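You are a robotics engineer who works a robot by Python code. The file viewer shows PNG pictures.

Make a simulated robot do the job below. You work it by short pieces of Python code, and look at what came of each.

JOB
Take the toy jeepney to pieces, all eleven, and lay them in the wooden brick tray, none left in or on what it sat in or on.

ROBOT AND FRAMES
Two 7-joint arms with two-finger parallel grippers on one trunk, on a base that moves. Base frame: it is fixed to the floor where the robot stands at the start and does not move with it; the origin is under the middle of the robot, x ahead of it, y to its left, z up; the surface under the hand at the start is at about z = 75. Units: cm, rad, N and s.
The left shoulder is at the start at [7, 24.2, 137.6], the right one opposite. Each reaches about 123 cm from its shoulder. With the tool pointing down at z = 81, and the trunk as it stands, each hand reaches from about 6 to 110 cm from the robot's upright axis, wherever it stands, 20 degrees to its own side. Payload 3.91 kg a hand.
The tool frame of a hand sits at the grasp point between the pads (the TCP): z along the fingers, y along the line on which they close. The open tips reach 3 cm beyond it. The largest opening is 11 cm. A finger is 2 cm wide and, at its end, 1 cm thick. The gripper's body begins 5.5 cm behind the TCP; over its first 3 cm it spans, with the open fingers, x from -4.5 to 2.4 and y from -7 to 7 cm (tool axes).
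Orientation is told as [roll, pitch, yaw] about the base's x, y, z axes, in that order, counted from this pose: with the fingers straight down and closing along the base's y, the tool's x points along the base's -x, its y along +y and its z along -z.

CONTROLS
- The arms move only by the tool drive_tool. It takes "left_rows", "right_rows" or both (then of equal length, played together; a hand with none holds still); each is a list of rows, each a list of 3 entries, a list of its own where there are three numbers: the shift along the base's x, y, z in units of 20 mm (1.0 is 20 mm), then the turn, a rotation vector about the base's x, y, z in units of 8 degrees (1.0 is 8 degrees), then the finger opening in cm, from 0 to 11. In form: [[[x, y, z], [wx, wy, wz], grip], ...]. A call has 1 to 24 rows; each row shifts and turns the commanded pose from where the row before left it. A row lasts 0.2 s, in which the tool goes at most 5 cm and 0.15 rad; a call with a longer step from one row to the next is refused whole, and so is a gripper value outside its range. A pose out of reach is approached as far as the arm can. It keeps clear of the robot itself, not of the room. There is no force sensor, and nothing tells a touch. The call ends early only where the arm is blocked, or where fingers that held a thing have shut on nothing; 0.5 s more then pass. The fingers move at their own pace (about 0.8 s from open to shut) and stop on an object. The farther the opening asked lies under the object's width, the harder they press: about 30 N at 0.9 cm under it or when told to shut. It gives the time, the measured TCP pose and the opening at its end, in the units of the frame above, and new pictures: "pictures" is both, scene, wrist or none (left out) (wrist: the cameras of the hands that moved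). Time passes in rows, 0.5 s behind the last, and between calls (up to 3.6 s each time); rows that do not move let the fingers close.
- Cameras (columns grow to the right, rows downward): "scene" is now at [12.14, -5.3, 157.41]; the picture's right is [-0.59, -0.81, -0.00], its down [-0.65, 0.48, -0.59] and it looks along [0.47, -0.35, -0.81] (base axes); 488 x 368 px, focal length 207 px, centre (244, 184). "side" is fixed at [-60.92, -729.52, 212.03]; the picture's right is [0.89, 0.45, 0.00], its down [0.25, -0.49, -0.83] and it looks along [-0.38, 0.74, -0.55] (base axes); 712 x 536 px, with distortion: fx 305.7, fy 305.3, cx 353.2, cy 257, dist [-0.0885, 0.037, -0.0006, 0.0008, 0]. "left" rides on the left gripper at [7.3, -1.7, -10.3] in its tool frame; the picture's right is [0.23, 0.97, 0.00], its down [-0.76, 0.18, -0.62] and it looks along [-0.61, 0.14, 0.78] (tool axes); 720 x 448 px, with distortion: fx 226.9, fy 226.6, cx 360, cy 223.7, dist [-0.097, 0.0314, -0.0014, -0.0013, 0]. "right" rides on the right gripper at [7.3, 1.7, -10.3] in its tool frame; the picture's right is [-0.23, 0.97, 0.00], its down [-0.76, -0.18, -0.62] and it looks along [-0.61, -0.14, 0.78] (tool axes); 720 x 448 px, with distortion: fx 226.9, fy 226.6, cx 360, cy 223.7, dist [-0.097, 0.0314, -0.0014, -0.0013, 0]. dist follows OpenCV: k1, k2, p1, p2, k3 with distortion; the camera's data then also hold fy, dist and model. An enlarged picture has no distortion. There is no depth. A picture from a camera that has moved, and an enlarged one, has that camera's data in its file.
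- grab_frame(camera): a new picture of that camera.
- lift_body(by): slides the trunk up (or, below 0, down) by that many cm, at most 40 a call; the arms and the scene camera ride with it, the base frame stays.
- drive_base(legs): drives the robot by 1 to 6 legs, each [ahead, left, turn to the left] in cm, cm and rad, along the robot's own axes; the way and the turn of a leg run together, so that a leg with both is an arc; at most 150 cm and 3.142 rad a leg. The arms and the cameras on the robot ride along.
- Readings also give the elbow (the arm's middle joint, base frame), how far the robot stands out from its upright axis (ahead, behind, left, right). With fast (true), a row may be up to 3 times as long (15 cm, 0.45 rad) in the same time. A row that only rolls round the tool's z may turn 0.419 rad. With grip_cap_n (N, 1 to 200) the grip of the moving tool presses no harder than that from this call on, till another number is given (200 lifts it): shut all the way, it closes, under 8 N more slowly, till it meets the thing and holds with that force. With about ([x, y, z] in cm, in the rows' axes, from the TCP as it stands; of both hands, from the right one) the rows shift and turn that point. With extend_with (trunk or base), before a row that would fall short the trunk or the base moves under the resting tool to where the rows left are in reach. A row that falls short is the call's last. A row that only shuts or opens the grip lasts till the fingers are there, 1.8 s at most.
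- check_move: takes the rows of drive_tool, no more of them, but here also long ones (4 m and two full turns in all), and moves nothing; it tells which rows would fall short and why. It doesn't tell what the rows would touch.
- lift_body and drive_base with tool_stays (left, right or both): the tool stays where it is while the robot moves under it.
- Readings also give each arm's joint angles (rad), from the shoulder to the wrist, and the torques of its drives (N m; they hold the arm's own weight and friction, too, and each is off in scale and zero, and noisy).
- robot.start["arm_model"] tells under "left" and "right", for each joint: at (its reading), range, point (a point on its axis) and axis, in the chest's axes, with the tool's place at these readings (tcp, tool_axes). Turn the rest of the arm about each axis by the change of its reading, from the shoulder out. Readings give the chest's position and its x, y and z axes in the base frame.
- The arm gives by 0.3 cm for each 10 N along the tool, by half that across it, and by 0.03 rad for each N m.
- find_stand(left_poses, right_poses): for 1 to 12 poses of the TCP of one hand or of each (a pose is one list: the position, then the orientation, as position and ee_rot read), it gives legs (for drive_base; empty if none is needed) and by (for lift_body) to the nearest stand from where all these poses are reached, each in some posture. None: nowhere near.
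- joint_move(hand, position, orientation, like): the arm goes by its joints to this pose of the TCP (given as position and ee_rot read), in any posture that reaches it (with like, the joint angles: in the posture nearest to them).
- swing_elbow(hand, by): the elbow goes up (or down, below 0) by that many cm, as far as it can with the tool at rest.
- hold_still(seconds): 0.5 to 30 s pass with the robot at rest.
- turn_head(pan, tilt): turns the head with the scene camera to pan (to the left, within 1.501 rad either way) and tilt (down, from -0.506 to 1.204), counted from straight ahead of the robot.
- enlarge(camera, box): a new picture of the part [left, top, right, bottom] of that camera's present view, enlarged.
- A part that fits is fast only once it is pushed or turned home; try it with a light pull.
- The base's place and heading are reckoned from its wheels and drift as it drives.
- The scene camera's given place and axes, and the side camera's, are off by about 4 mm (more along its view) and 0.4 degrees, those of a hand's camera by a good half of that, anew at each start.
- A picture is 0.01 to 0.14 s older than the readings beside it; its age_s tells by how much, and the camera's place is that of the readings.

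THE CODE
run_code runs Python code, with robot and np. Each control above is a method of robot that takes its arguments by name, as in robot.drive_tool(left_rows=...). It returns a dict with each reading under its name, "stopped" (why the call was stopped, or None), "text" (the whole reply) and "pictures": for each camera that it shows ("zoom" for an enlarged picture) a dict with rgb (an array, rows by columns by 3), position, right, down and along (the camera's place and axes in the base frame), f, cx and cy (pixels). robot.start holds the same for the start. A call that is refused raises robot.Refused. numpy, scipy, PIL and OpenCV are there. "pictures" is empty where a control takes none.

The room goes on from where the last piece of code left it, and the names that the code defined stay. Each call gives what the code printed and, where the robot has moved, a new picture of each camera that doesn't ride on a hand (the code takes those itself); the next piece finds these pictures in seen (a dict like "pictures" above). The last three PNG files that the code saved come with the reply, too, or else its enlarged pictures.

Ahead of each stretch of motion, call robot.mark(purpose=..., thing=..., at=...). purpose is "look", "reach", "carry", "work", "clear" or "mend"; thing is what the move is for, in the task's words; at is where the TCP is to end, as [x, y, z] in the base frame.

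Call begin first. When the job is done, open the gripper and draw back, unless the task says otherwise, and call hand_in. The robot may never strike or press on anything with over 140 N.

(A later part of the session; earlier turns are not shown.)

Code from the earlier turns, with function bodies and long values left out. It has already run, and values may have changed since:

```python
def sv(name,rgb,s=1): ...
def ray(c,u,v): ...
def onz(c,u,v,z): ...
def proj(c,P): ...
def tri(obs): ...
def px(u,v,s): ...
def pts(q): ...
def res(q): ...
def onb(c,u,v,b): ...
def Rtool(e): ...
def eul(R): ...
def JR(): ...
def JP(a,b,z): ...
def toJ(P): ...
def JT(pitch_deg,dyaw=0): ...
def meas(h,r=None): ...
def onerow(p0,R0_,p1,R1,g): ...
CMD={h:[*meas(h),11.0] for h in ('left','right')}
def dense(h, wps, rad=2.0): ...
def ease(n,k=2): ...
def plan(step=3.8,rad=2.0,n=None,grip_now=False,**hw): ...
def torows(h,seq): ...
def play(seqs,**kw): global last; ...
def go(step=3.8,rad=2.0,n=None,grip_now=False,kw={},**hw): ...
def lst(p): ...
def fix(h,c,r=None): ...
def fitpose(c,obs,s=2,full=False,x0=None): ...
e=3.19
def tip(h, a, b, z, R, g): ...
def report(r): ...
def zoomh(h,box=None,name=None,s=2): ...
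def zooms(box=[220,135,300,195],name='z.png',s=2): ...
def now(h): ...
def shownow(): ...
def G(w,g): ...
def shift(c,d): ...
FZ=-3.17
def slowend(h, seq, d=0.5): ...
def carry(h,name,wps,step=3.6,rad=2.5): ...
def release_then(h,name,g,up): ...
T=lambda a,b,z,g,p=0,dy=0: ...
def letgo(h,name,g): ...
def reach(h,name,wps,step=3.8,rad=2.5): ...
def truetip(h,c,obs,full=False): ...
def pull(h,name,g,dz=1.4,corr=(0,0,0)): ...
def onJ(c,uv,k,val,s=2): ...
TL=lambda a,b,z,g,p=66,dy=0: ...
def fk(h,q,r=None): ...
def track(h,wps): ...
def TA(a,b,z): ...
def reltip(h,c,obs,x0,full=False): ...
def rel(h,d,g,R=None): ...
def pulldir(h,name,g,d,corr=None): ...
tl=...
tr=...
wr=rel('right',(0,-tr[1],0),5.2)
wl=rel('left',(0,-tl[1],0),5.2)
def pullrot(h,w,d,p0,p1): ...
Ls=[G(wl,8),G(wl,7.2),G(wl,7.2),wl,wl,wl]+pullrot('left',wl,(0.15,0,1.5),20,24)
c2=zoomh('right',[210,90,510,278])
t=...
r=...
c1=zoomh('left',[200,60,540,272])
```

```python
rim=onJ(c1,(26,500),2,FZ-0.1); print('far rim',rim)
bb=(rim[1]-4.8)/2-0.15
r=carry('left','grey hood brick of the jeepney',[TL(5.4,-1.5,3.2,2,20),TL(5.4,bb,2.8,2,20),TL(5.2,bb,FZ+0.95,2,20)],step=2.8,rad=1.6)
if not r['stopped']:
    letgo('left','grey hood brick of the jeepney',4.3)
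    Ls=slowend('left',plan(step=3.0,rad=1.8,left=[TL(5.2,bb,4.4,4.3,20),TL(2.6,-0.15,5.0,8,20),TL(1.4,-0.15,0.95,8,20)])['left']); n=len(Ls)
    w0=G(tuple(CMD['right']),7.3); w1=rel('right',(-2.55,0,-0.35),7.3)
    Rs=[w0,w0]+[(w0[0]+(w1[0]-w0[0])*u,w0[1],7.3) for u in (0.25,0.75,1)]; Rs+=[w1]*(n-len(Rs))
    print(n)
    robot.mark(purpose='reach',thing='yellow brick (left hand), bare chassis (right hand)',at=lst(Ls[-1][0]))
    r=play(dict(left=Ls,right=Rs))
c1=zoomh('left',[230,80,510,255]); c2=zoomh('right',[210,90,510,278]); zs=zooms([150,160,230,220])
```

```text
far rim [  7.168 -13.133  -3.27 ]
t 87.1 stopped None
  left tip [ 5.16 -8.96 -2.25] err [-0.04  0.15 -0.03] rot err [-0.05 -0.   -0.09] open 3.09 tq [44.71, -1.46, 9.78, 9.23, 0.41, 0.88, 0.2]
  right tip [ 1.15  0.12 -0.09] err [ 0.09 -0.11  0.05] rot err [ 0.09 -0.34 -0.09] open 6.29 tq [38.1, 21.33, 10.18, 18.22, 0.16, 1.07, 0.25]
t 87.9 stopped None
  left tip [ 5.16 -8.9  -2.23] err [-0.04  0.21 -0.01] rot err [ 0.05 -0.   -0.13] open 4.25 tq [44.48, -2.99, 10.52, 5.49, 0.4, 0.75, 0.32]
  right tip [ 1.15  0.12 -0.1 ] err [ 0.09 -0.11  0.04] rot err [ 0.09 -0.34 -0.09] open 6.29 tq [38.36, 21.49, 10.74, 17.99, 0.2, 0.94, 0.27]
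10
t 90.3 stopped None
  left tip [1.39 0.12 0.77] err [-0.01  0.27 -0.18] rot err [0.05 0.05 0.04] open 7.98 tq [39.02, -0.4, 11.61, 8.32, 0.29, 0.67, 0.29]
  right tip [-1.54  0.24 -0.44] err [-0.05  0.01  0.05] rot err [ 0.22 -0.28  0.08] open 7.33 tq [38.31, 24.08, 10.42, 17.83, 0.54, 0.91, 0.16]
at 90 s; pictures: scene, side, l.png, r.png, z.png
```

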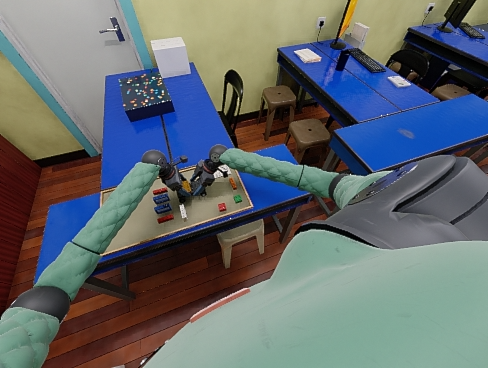

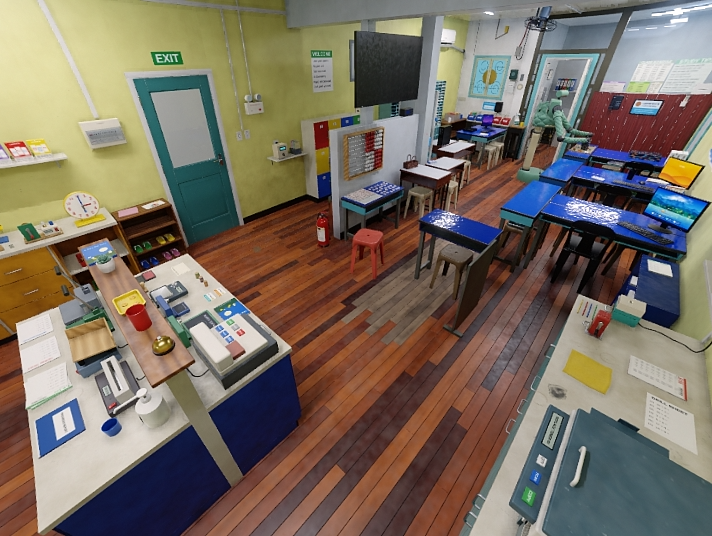

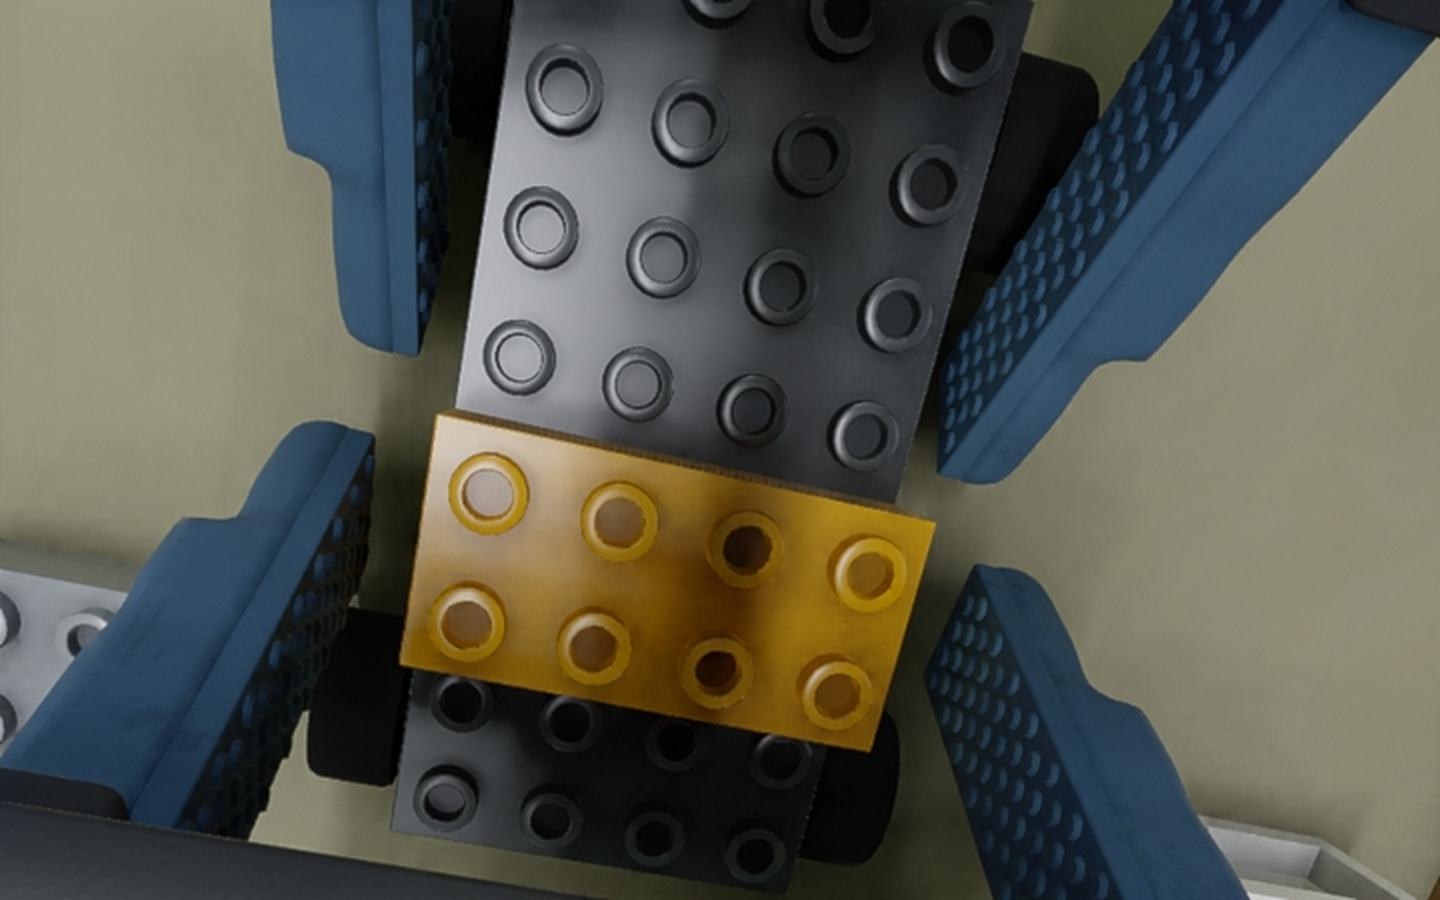

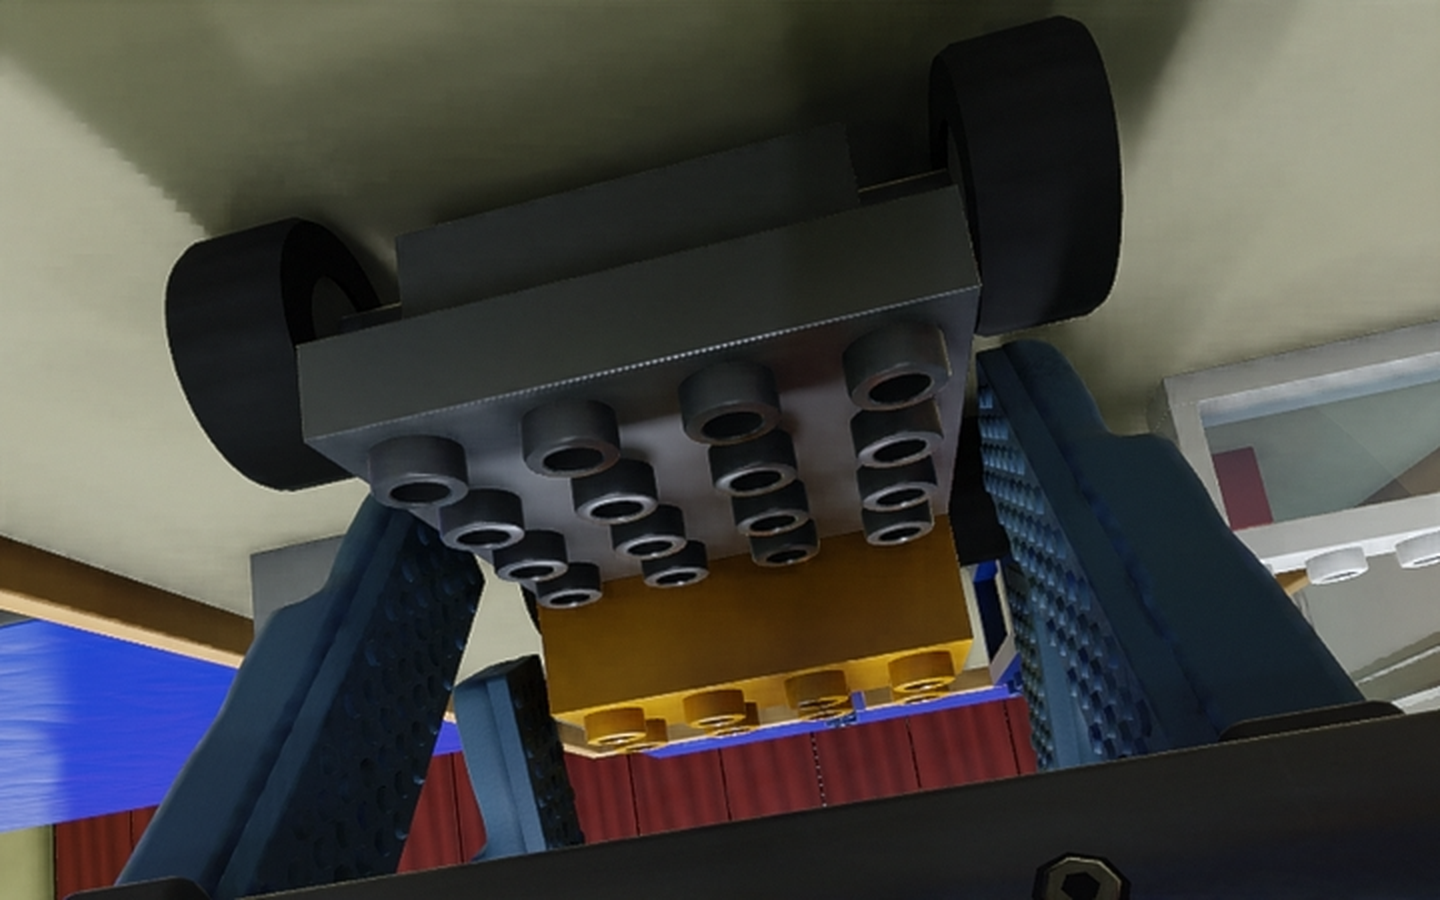

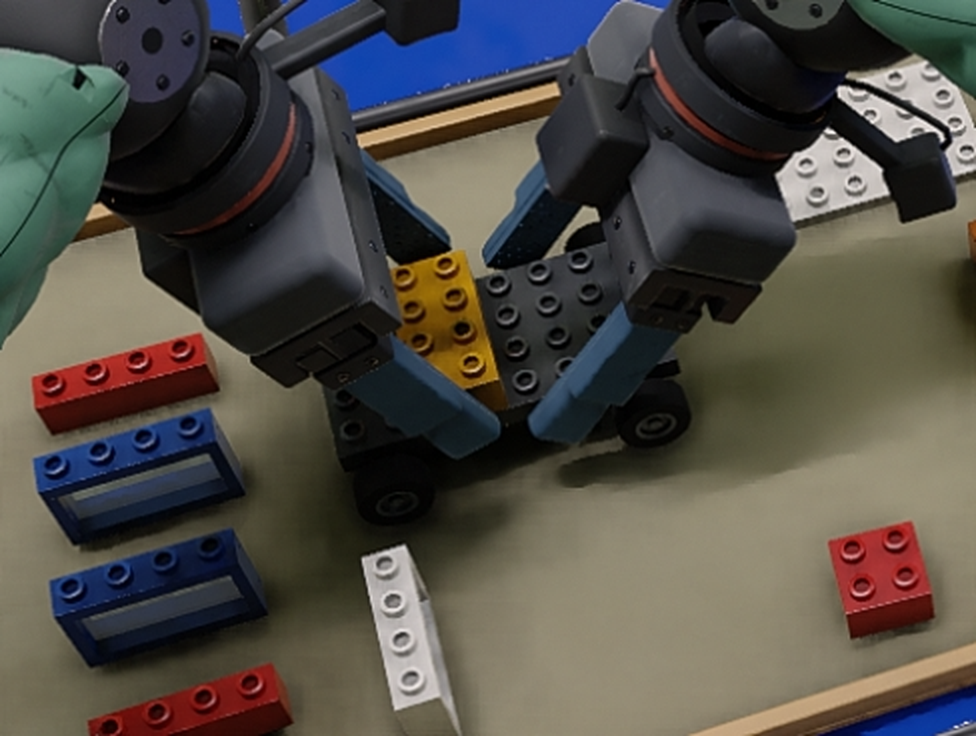

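```python
t=reltip('left',c1,[((6.39,-e,0),(391,830)),((6.39,e,0),(788,894)),((0,-e,0),(455,409)),((0,e,0),(895,504)),((-6.39,e,0),(1033,2))],[0,0,0])
wr=G(tuple(CMD['right']),5.2); wl=G(tuple(CMD['left']),5.2)
Ls=[wl,wl]+pullrot('left',wl,(0.1,0,1.8),20,23.5)
robot.mark(purpose='work',thing='hold the chassis, pull off the yellow brick',at=lst(Ls[-1][0]))
if abs(t[1])<0.2 and 0.65<t[2]<1.3:
    r=play(dict(left=Ls,right=[wr]*len(Ls)))
c1=zoomh('left',[230,80,510,255]); c2=zoomh('right',[210,90,510,278]); zs=zooms([150,160,230,220])
```

```text
dJ [-0.108 -0.06  -0.087  0.204] rms 0.46
  rel tip [1.375 0.02  1.069]
t 92.6 stopped None
  left tip [1.41 0.32 2.66] err [-0.1   0.47 -0.09] rot err [ 0.05 -0.18  0.04] open 6.28 tq [38.42, -1.03, 11.48, 6.8, 0.2, 0.99, 0.45]
  right tip [-1.39  0.23 -0.47] err [ 0.11 -0.01  0.03] rot err [ 0.35 -0.05 -0.1 ] open 6.26 tq [36.11, 23.38, 9.86, 15.18, 0.0, 0.98, 0.17]
at 93 s; pictures: scene, side, l.png, r.png, z.png
```

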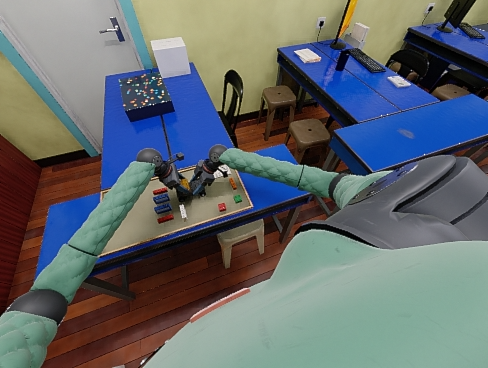

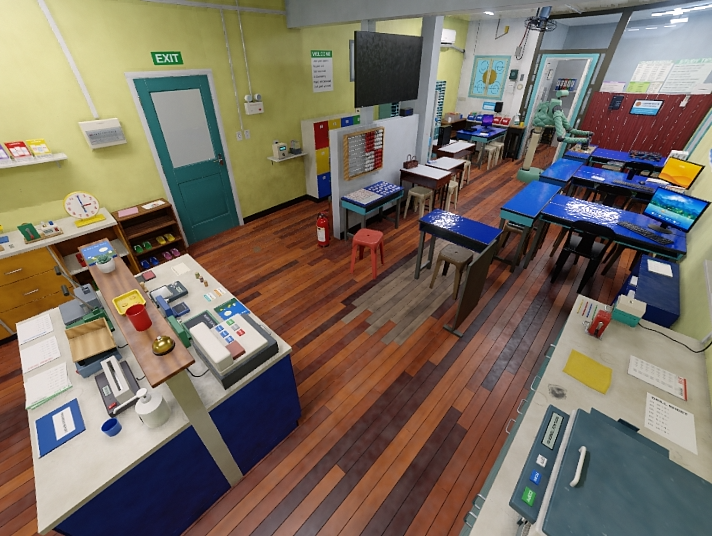

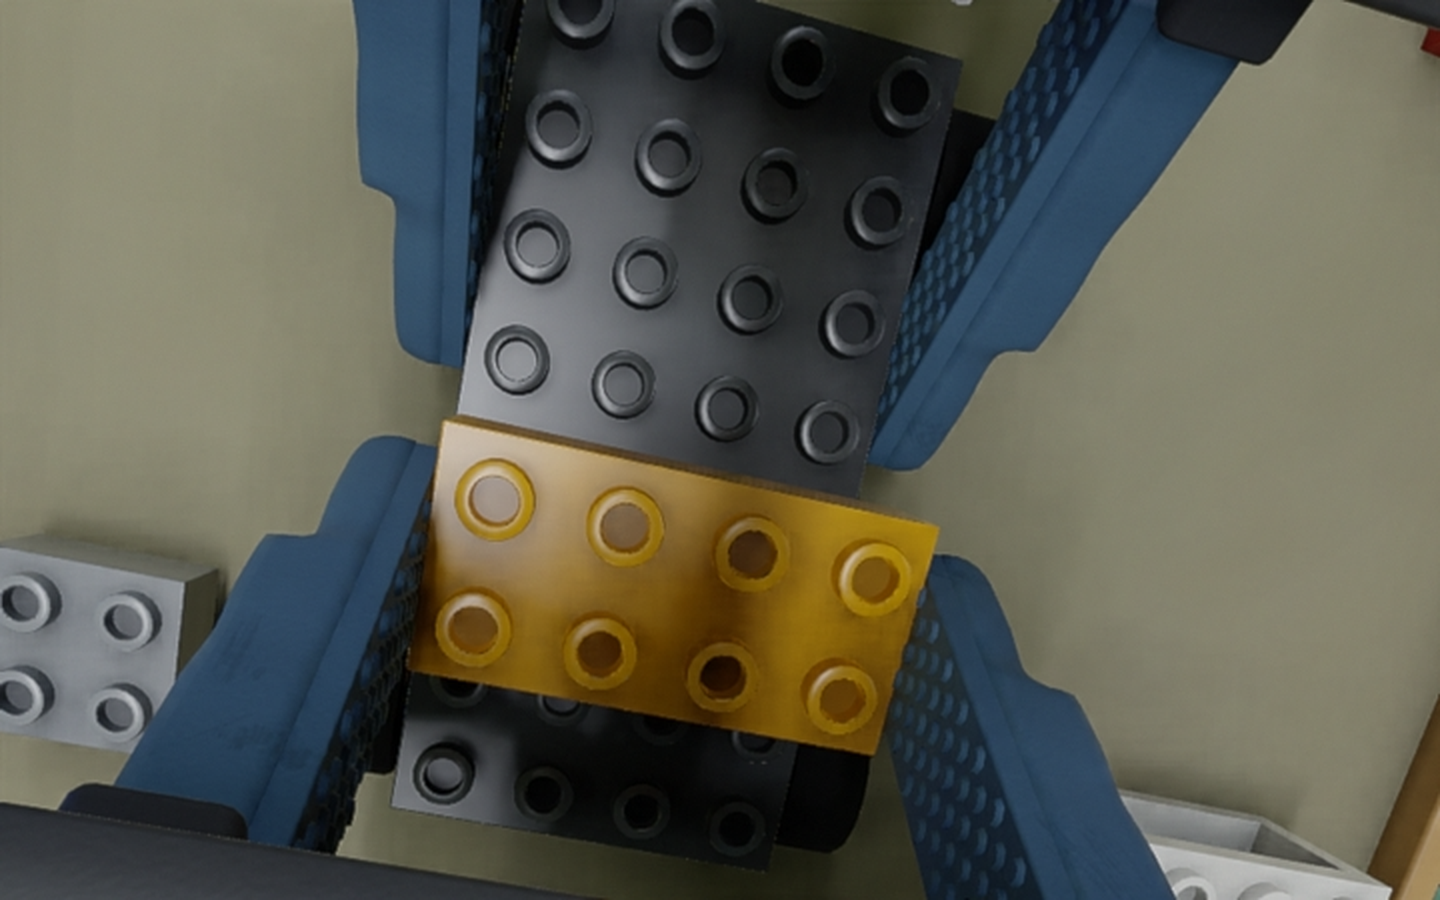

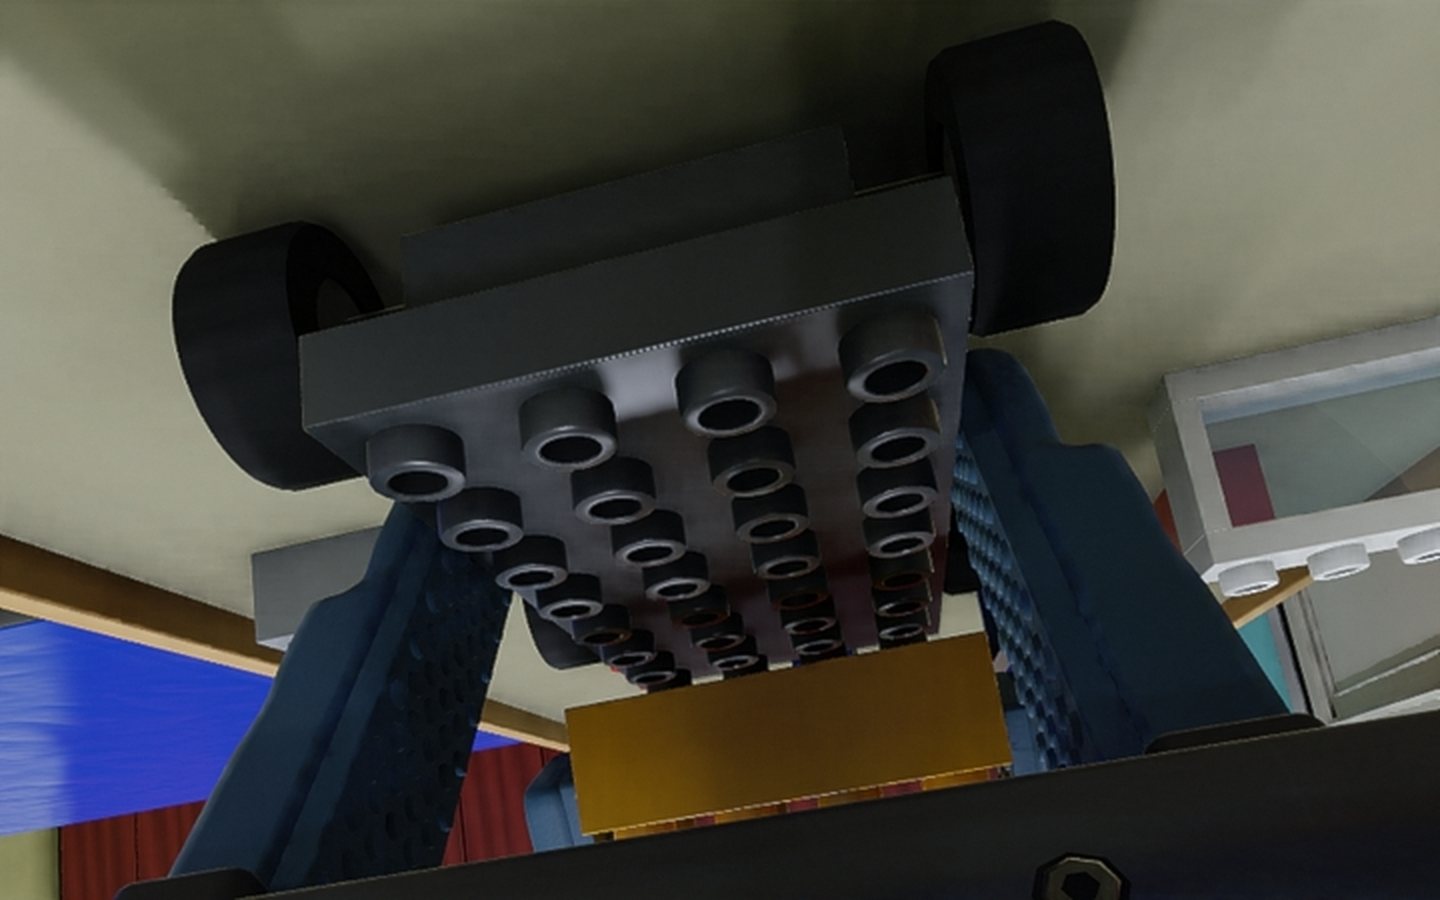

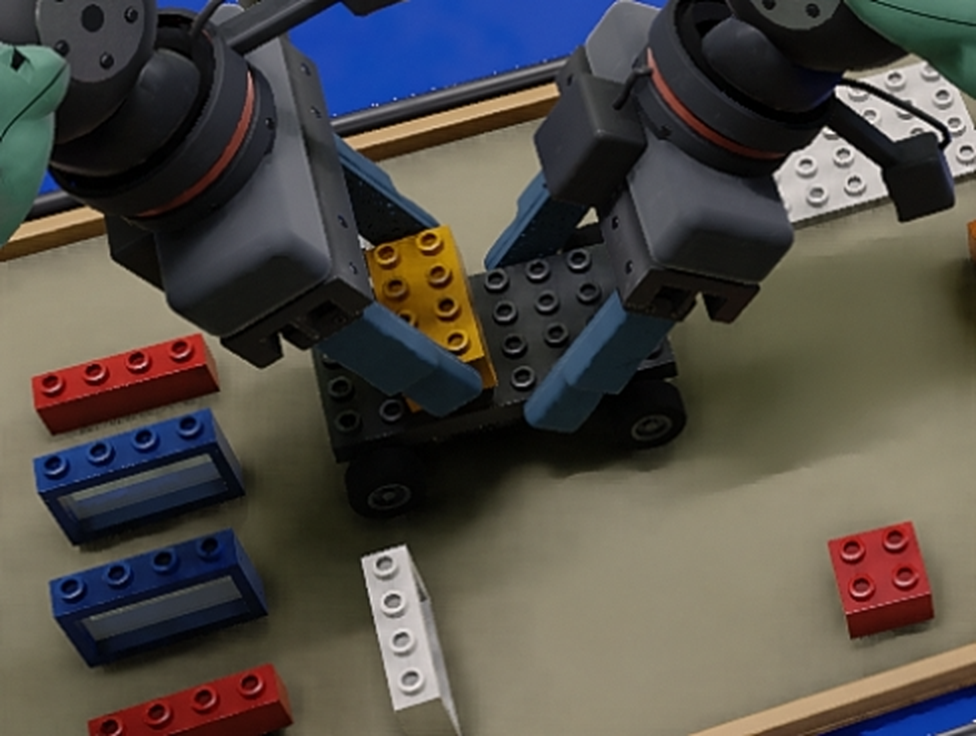

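```python
letgo('right','chassis of the jeepney',8)
Ls=slowend('left',plan(step=2.8,rad=1.8,left=[TL(1.4,1.8,3.6,5.2,23.5),TL(-1.3,11.0,3.0,5.2,23.5),TL(-1.3,11.0,FZ+0.85,5.2,23.5)])['left'])
Rs=plan(n=len(Ls),rad=2,right=[T(-5,0.2,4.8,8.5,-40),T(-14,0.2,15,11,-35)])['right']
robot.mark(purpose='carry',thing='yellow brick of the jeepney; right hand draws back',at=lst(Ls[-1][0]))
r=play(dict(left=Ls,right=Rs)); print(r['left_elbow'],r['right_elbow'])
if not r['stopped']:
    letgo('left','yellow brick of the jeepney',7.6)
    wp=[TL(-0.5,11,3.5,7.8,23.5),TL(4,2,16,11,20)]
    track('left',wp)
    robot.mark(purpose='clear',thing='yellow brick of the jeepney',at=lst(wp[-1][0]))
    r=go(step=3.4,left=wp); print(r['left_elbow'])
zs=zooms([140,150,260,240],s=2.5); c1=zoomh('left',[120,0,600,300]); c2=zoomh('right',[120,0,600,300])
```

```text
t 93.4 stopped None
  left tip [1.51 0.1  2.65] err [ 0.01  0.24 -0.1 ] rot err [ 0.05 -0.01 -0.19] open 6.28 tq [38.54, 0.31, 11.87, 8.56, 0.12, 0.97, 0.43]
  right tip [-1.41  0.05 -0.5 ] err [ 0.09 -0.18  0.  ] rot err [ 0.39 -0.05 -0.18] open 7.99 tq [37.58, 24.37, 11.22, 18.95, 0.5, 1.07, 0.19]
t 95.8 stopped None
  left tip [-1.49 11.18 -2.08] err [-0.19  0.17  0.24] rot err [ 0.05 -0.01 -0.19] open 6.28 tq [31.81, 1.92, 8.99, 9.17, 0.34, 0.9, 0.3]
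  right tip [-14.04   0.1   15.13] err [-0.06 -0.11  0.11] rot err [ 0.28 -0.52  0.03] open 10.88 tq [34.59, 32.02, 12.83, 12.1, 0.34, 1.01, 0.21]
[30.61, 5.15, 94.53] [12.82, -99.77, 109.05]
t 96.6 stopped None
  left tip [-1.52 11.22 -2.4 ] err [-0.22  0.22 -0.08] rot err [ 0.05 -0.01 -0.07] open 7.59 tq [33.89, 0.76, 11.16, 8.92, 0.54, 0.86, 0.33]
  right tip [-14.03   0.06  15.1 ] err [-0.05 -0.15  0.08] rot err [ 0.28 -0.52  0.03] open 10.88 tq [33.99, 33.25, 13.16, 12.87, 0.32, 0.99, 0.29]
  q [ 0.63  0.3  -1.1   1.75  0.96 -1.44  2.44] elbow [32.3  5.9 95.9] to door 20.5
  q [ 0.82  0.27 -1.02  1.68  1.09 -1.61  2.43] elbow [ 40.1   4.2 102.8] to door 23.9
t 98.7 stopped None
  left tip [ 3.77  2.18 15.99] err [-0.22  0.17 -0.01] rot err [ 0.05  0.23 -0.01] open 10.78 tq [40.23, 2.78, 13.25, 5.97, 0.44, 0.79, 0.26]
  right tip [-14.09   0.    15.11] err [-0.11 -0.21  0.09] rot err [ 0.28 -0.52  0.03] open 10.88 tq [33.12, 33.75, 12.84, 13.25, 0.43, 0.94, 0.14]
[40.05, 4.86, 103.26]
at 99 s; pictures: scene, side, z.png, l.png, r.png
```

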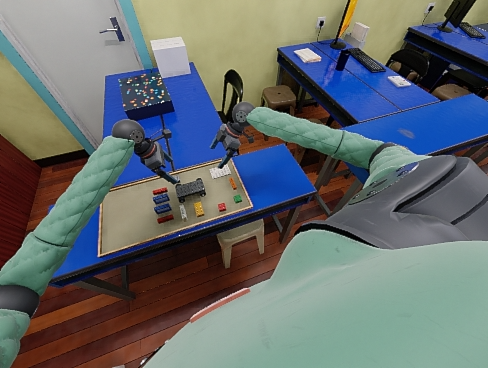

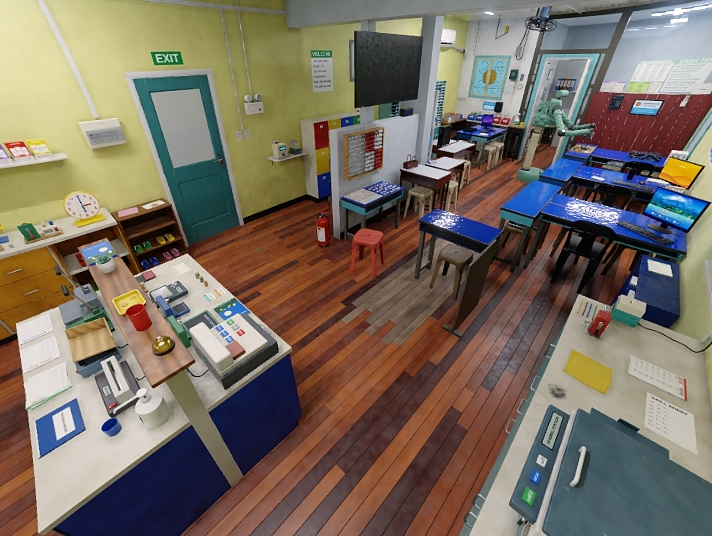

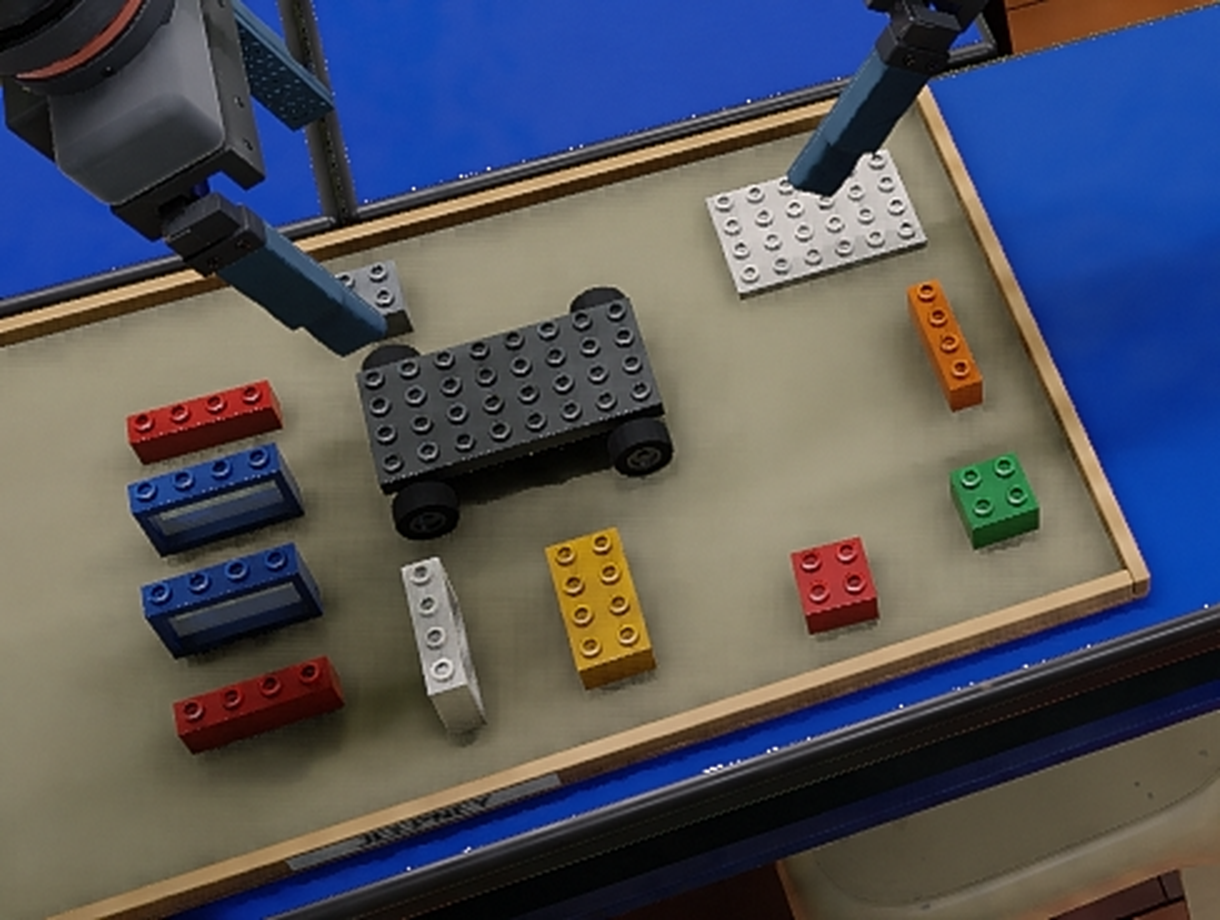

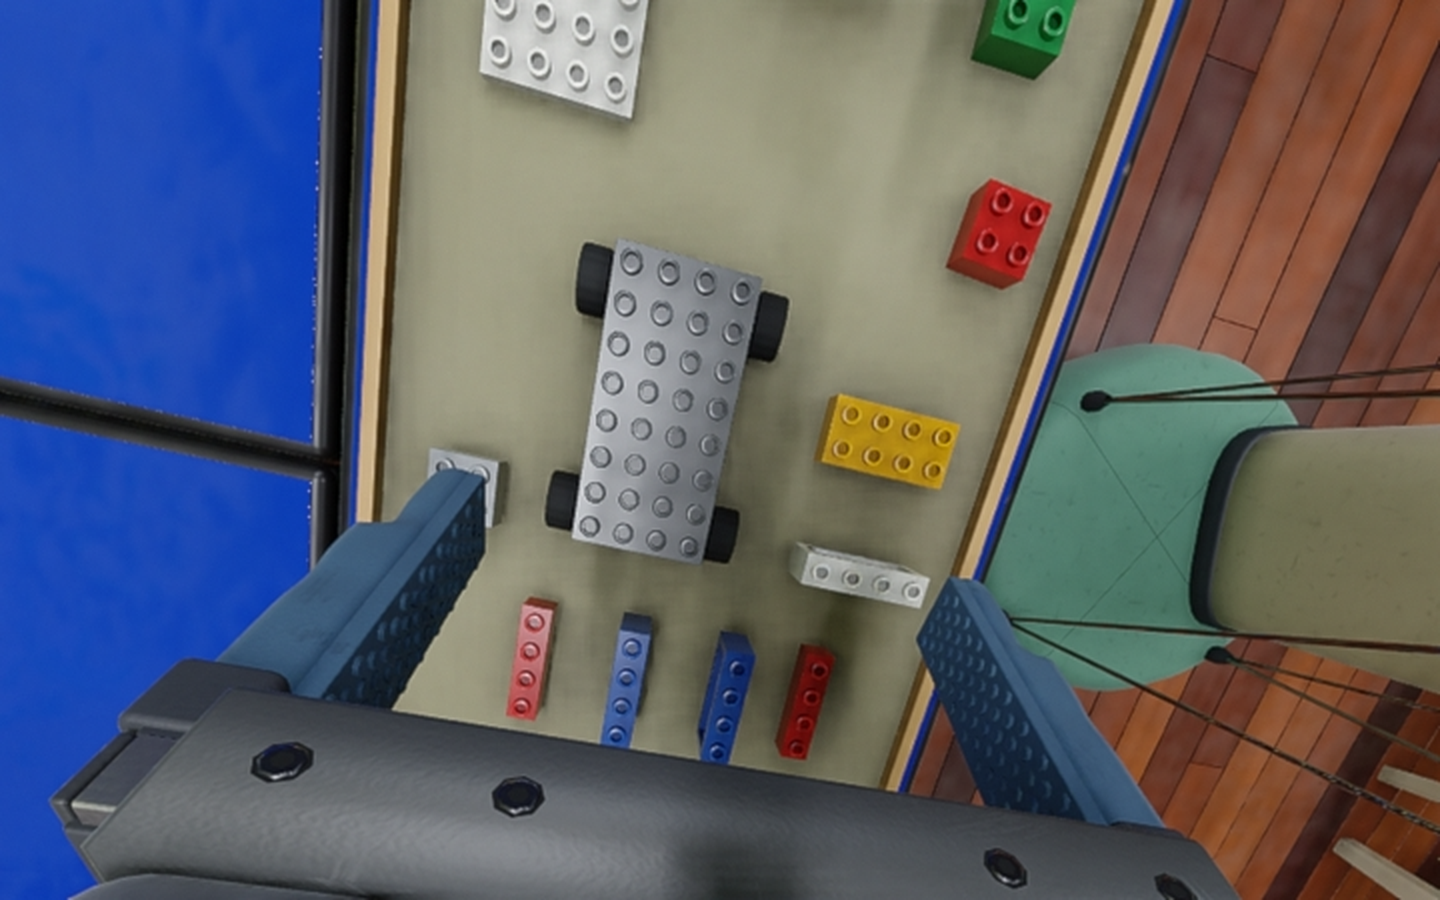

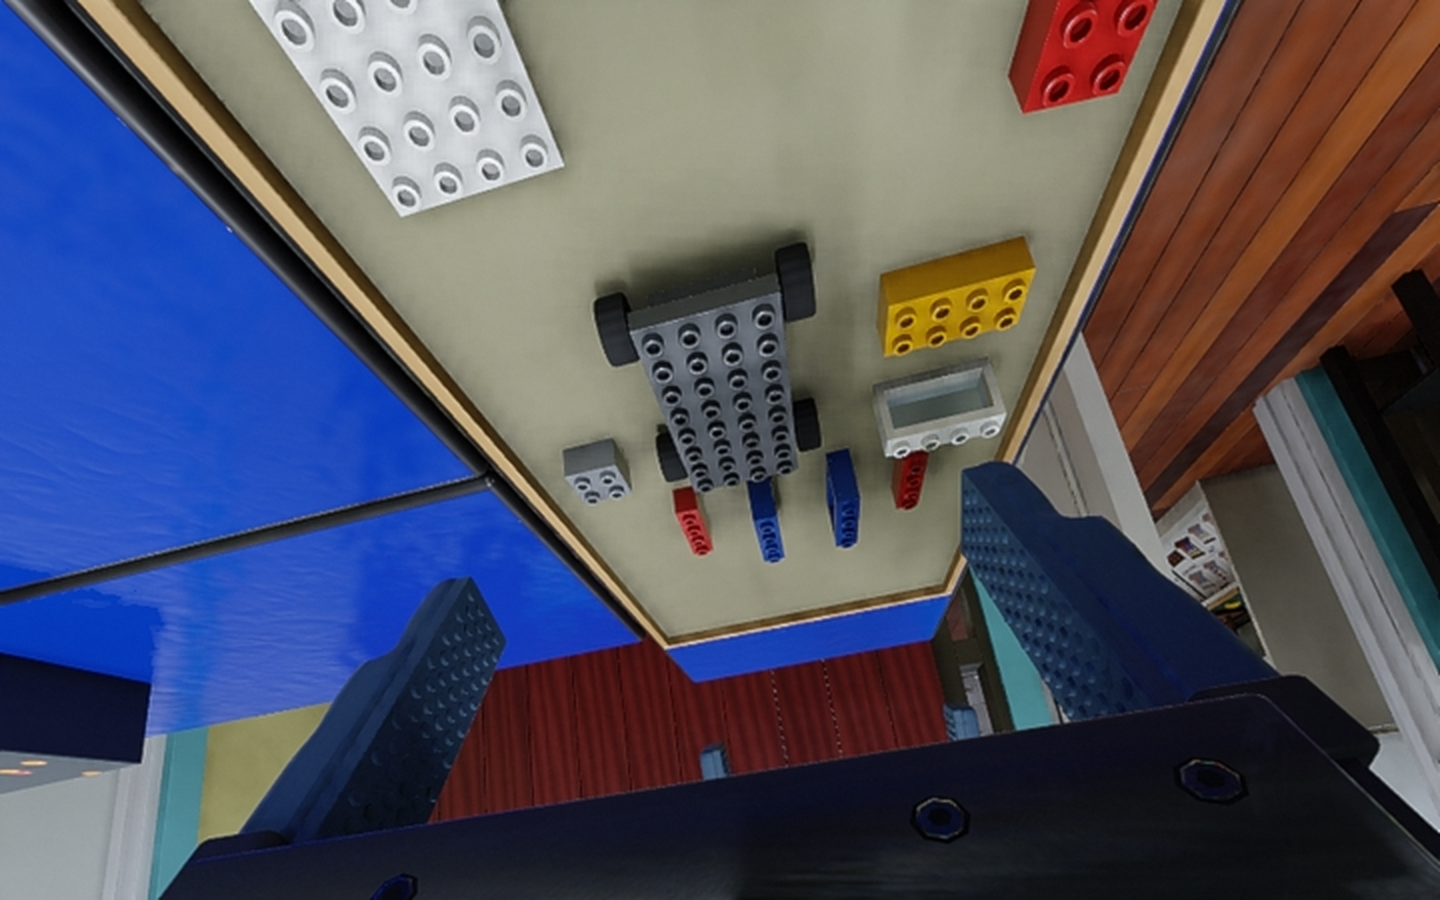

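Request:
hand_in()

```text
Handed in.
```

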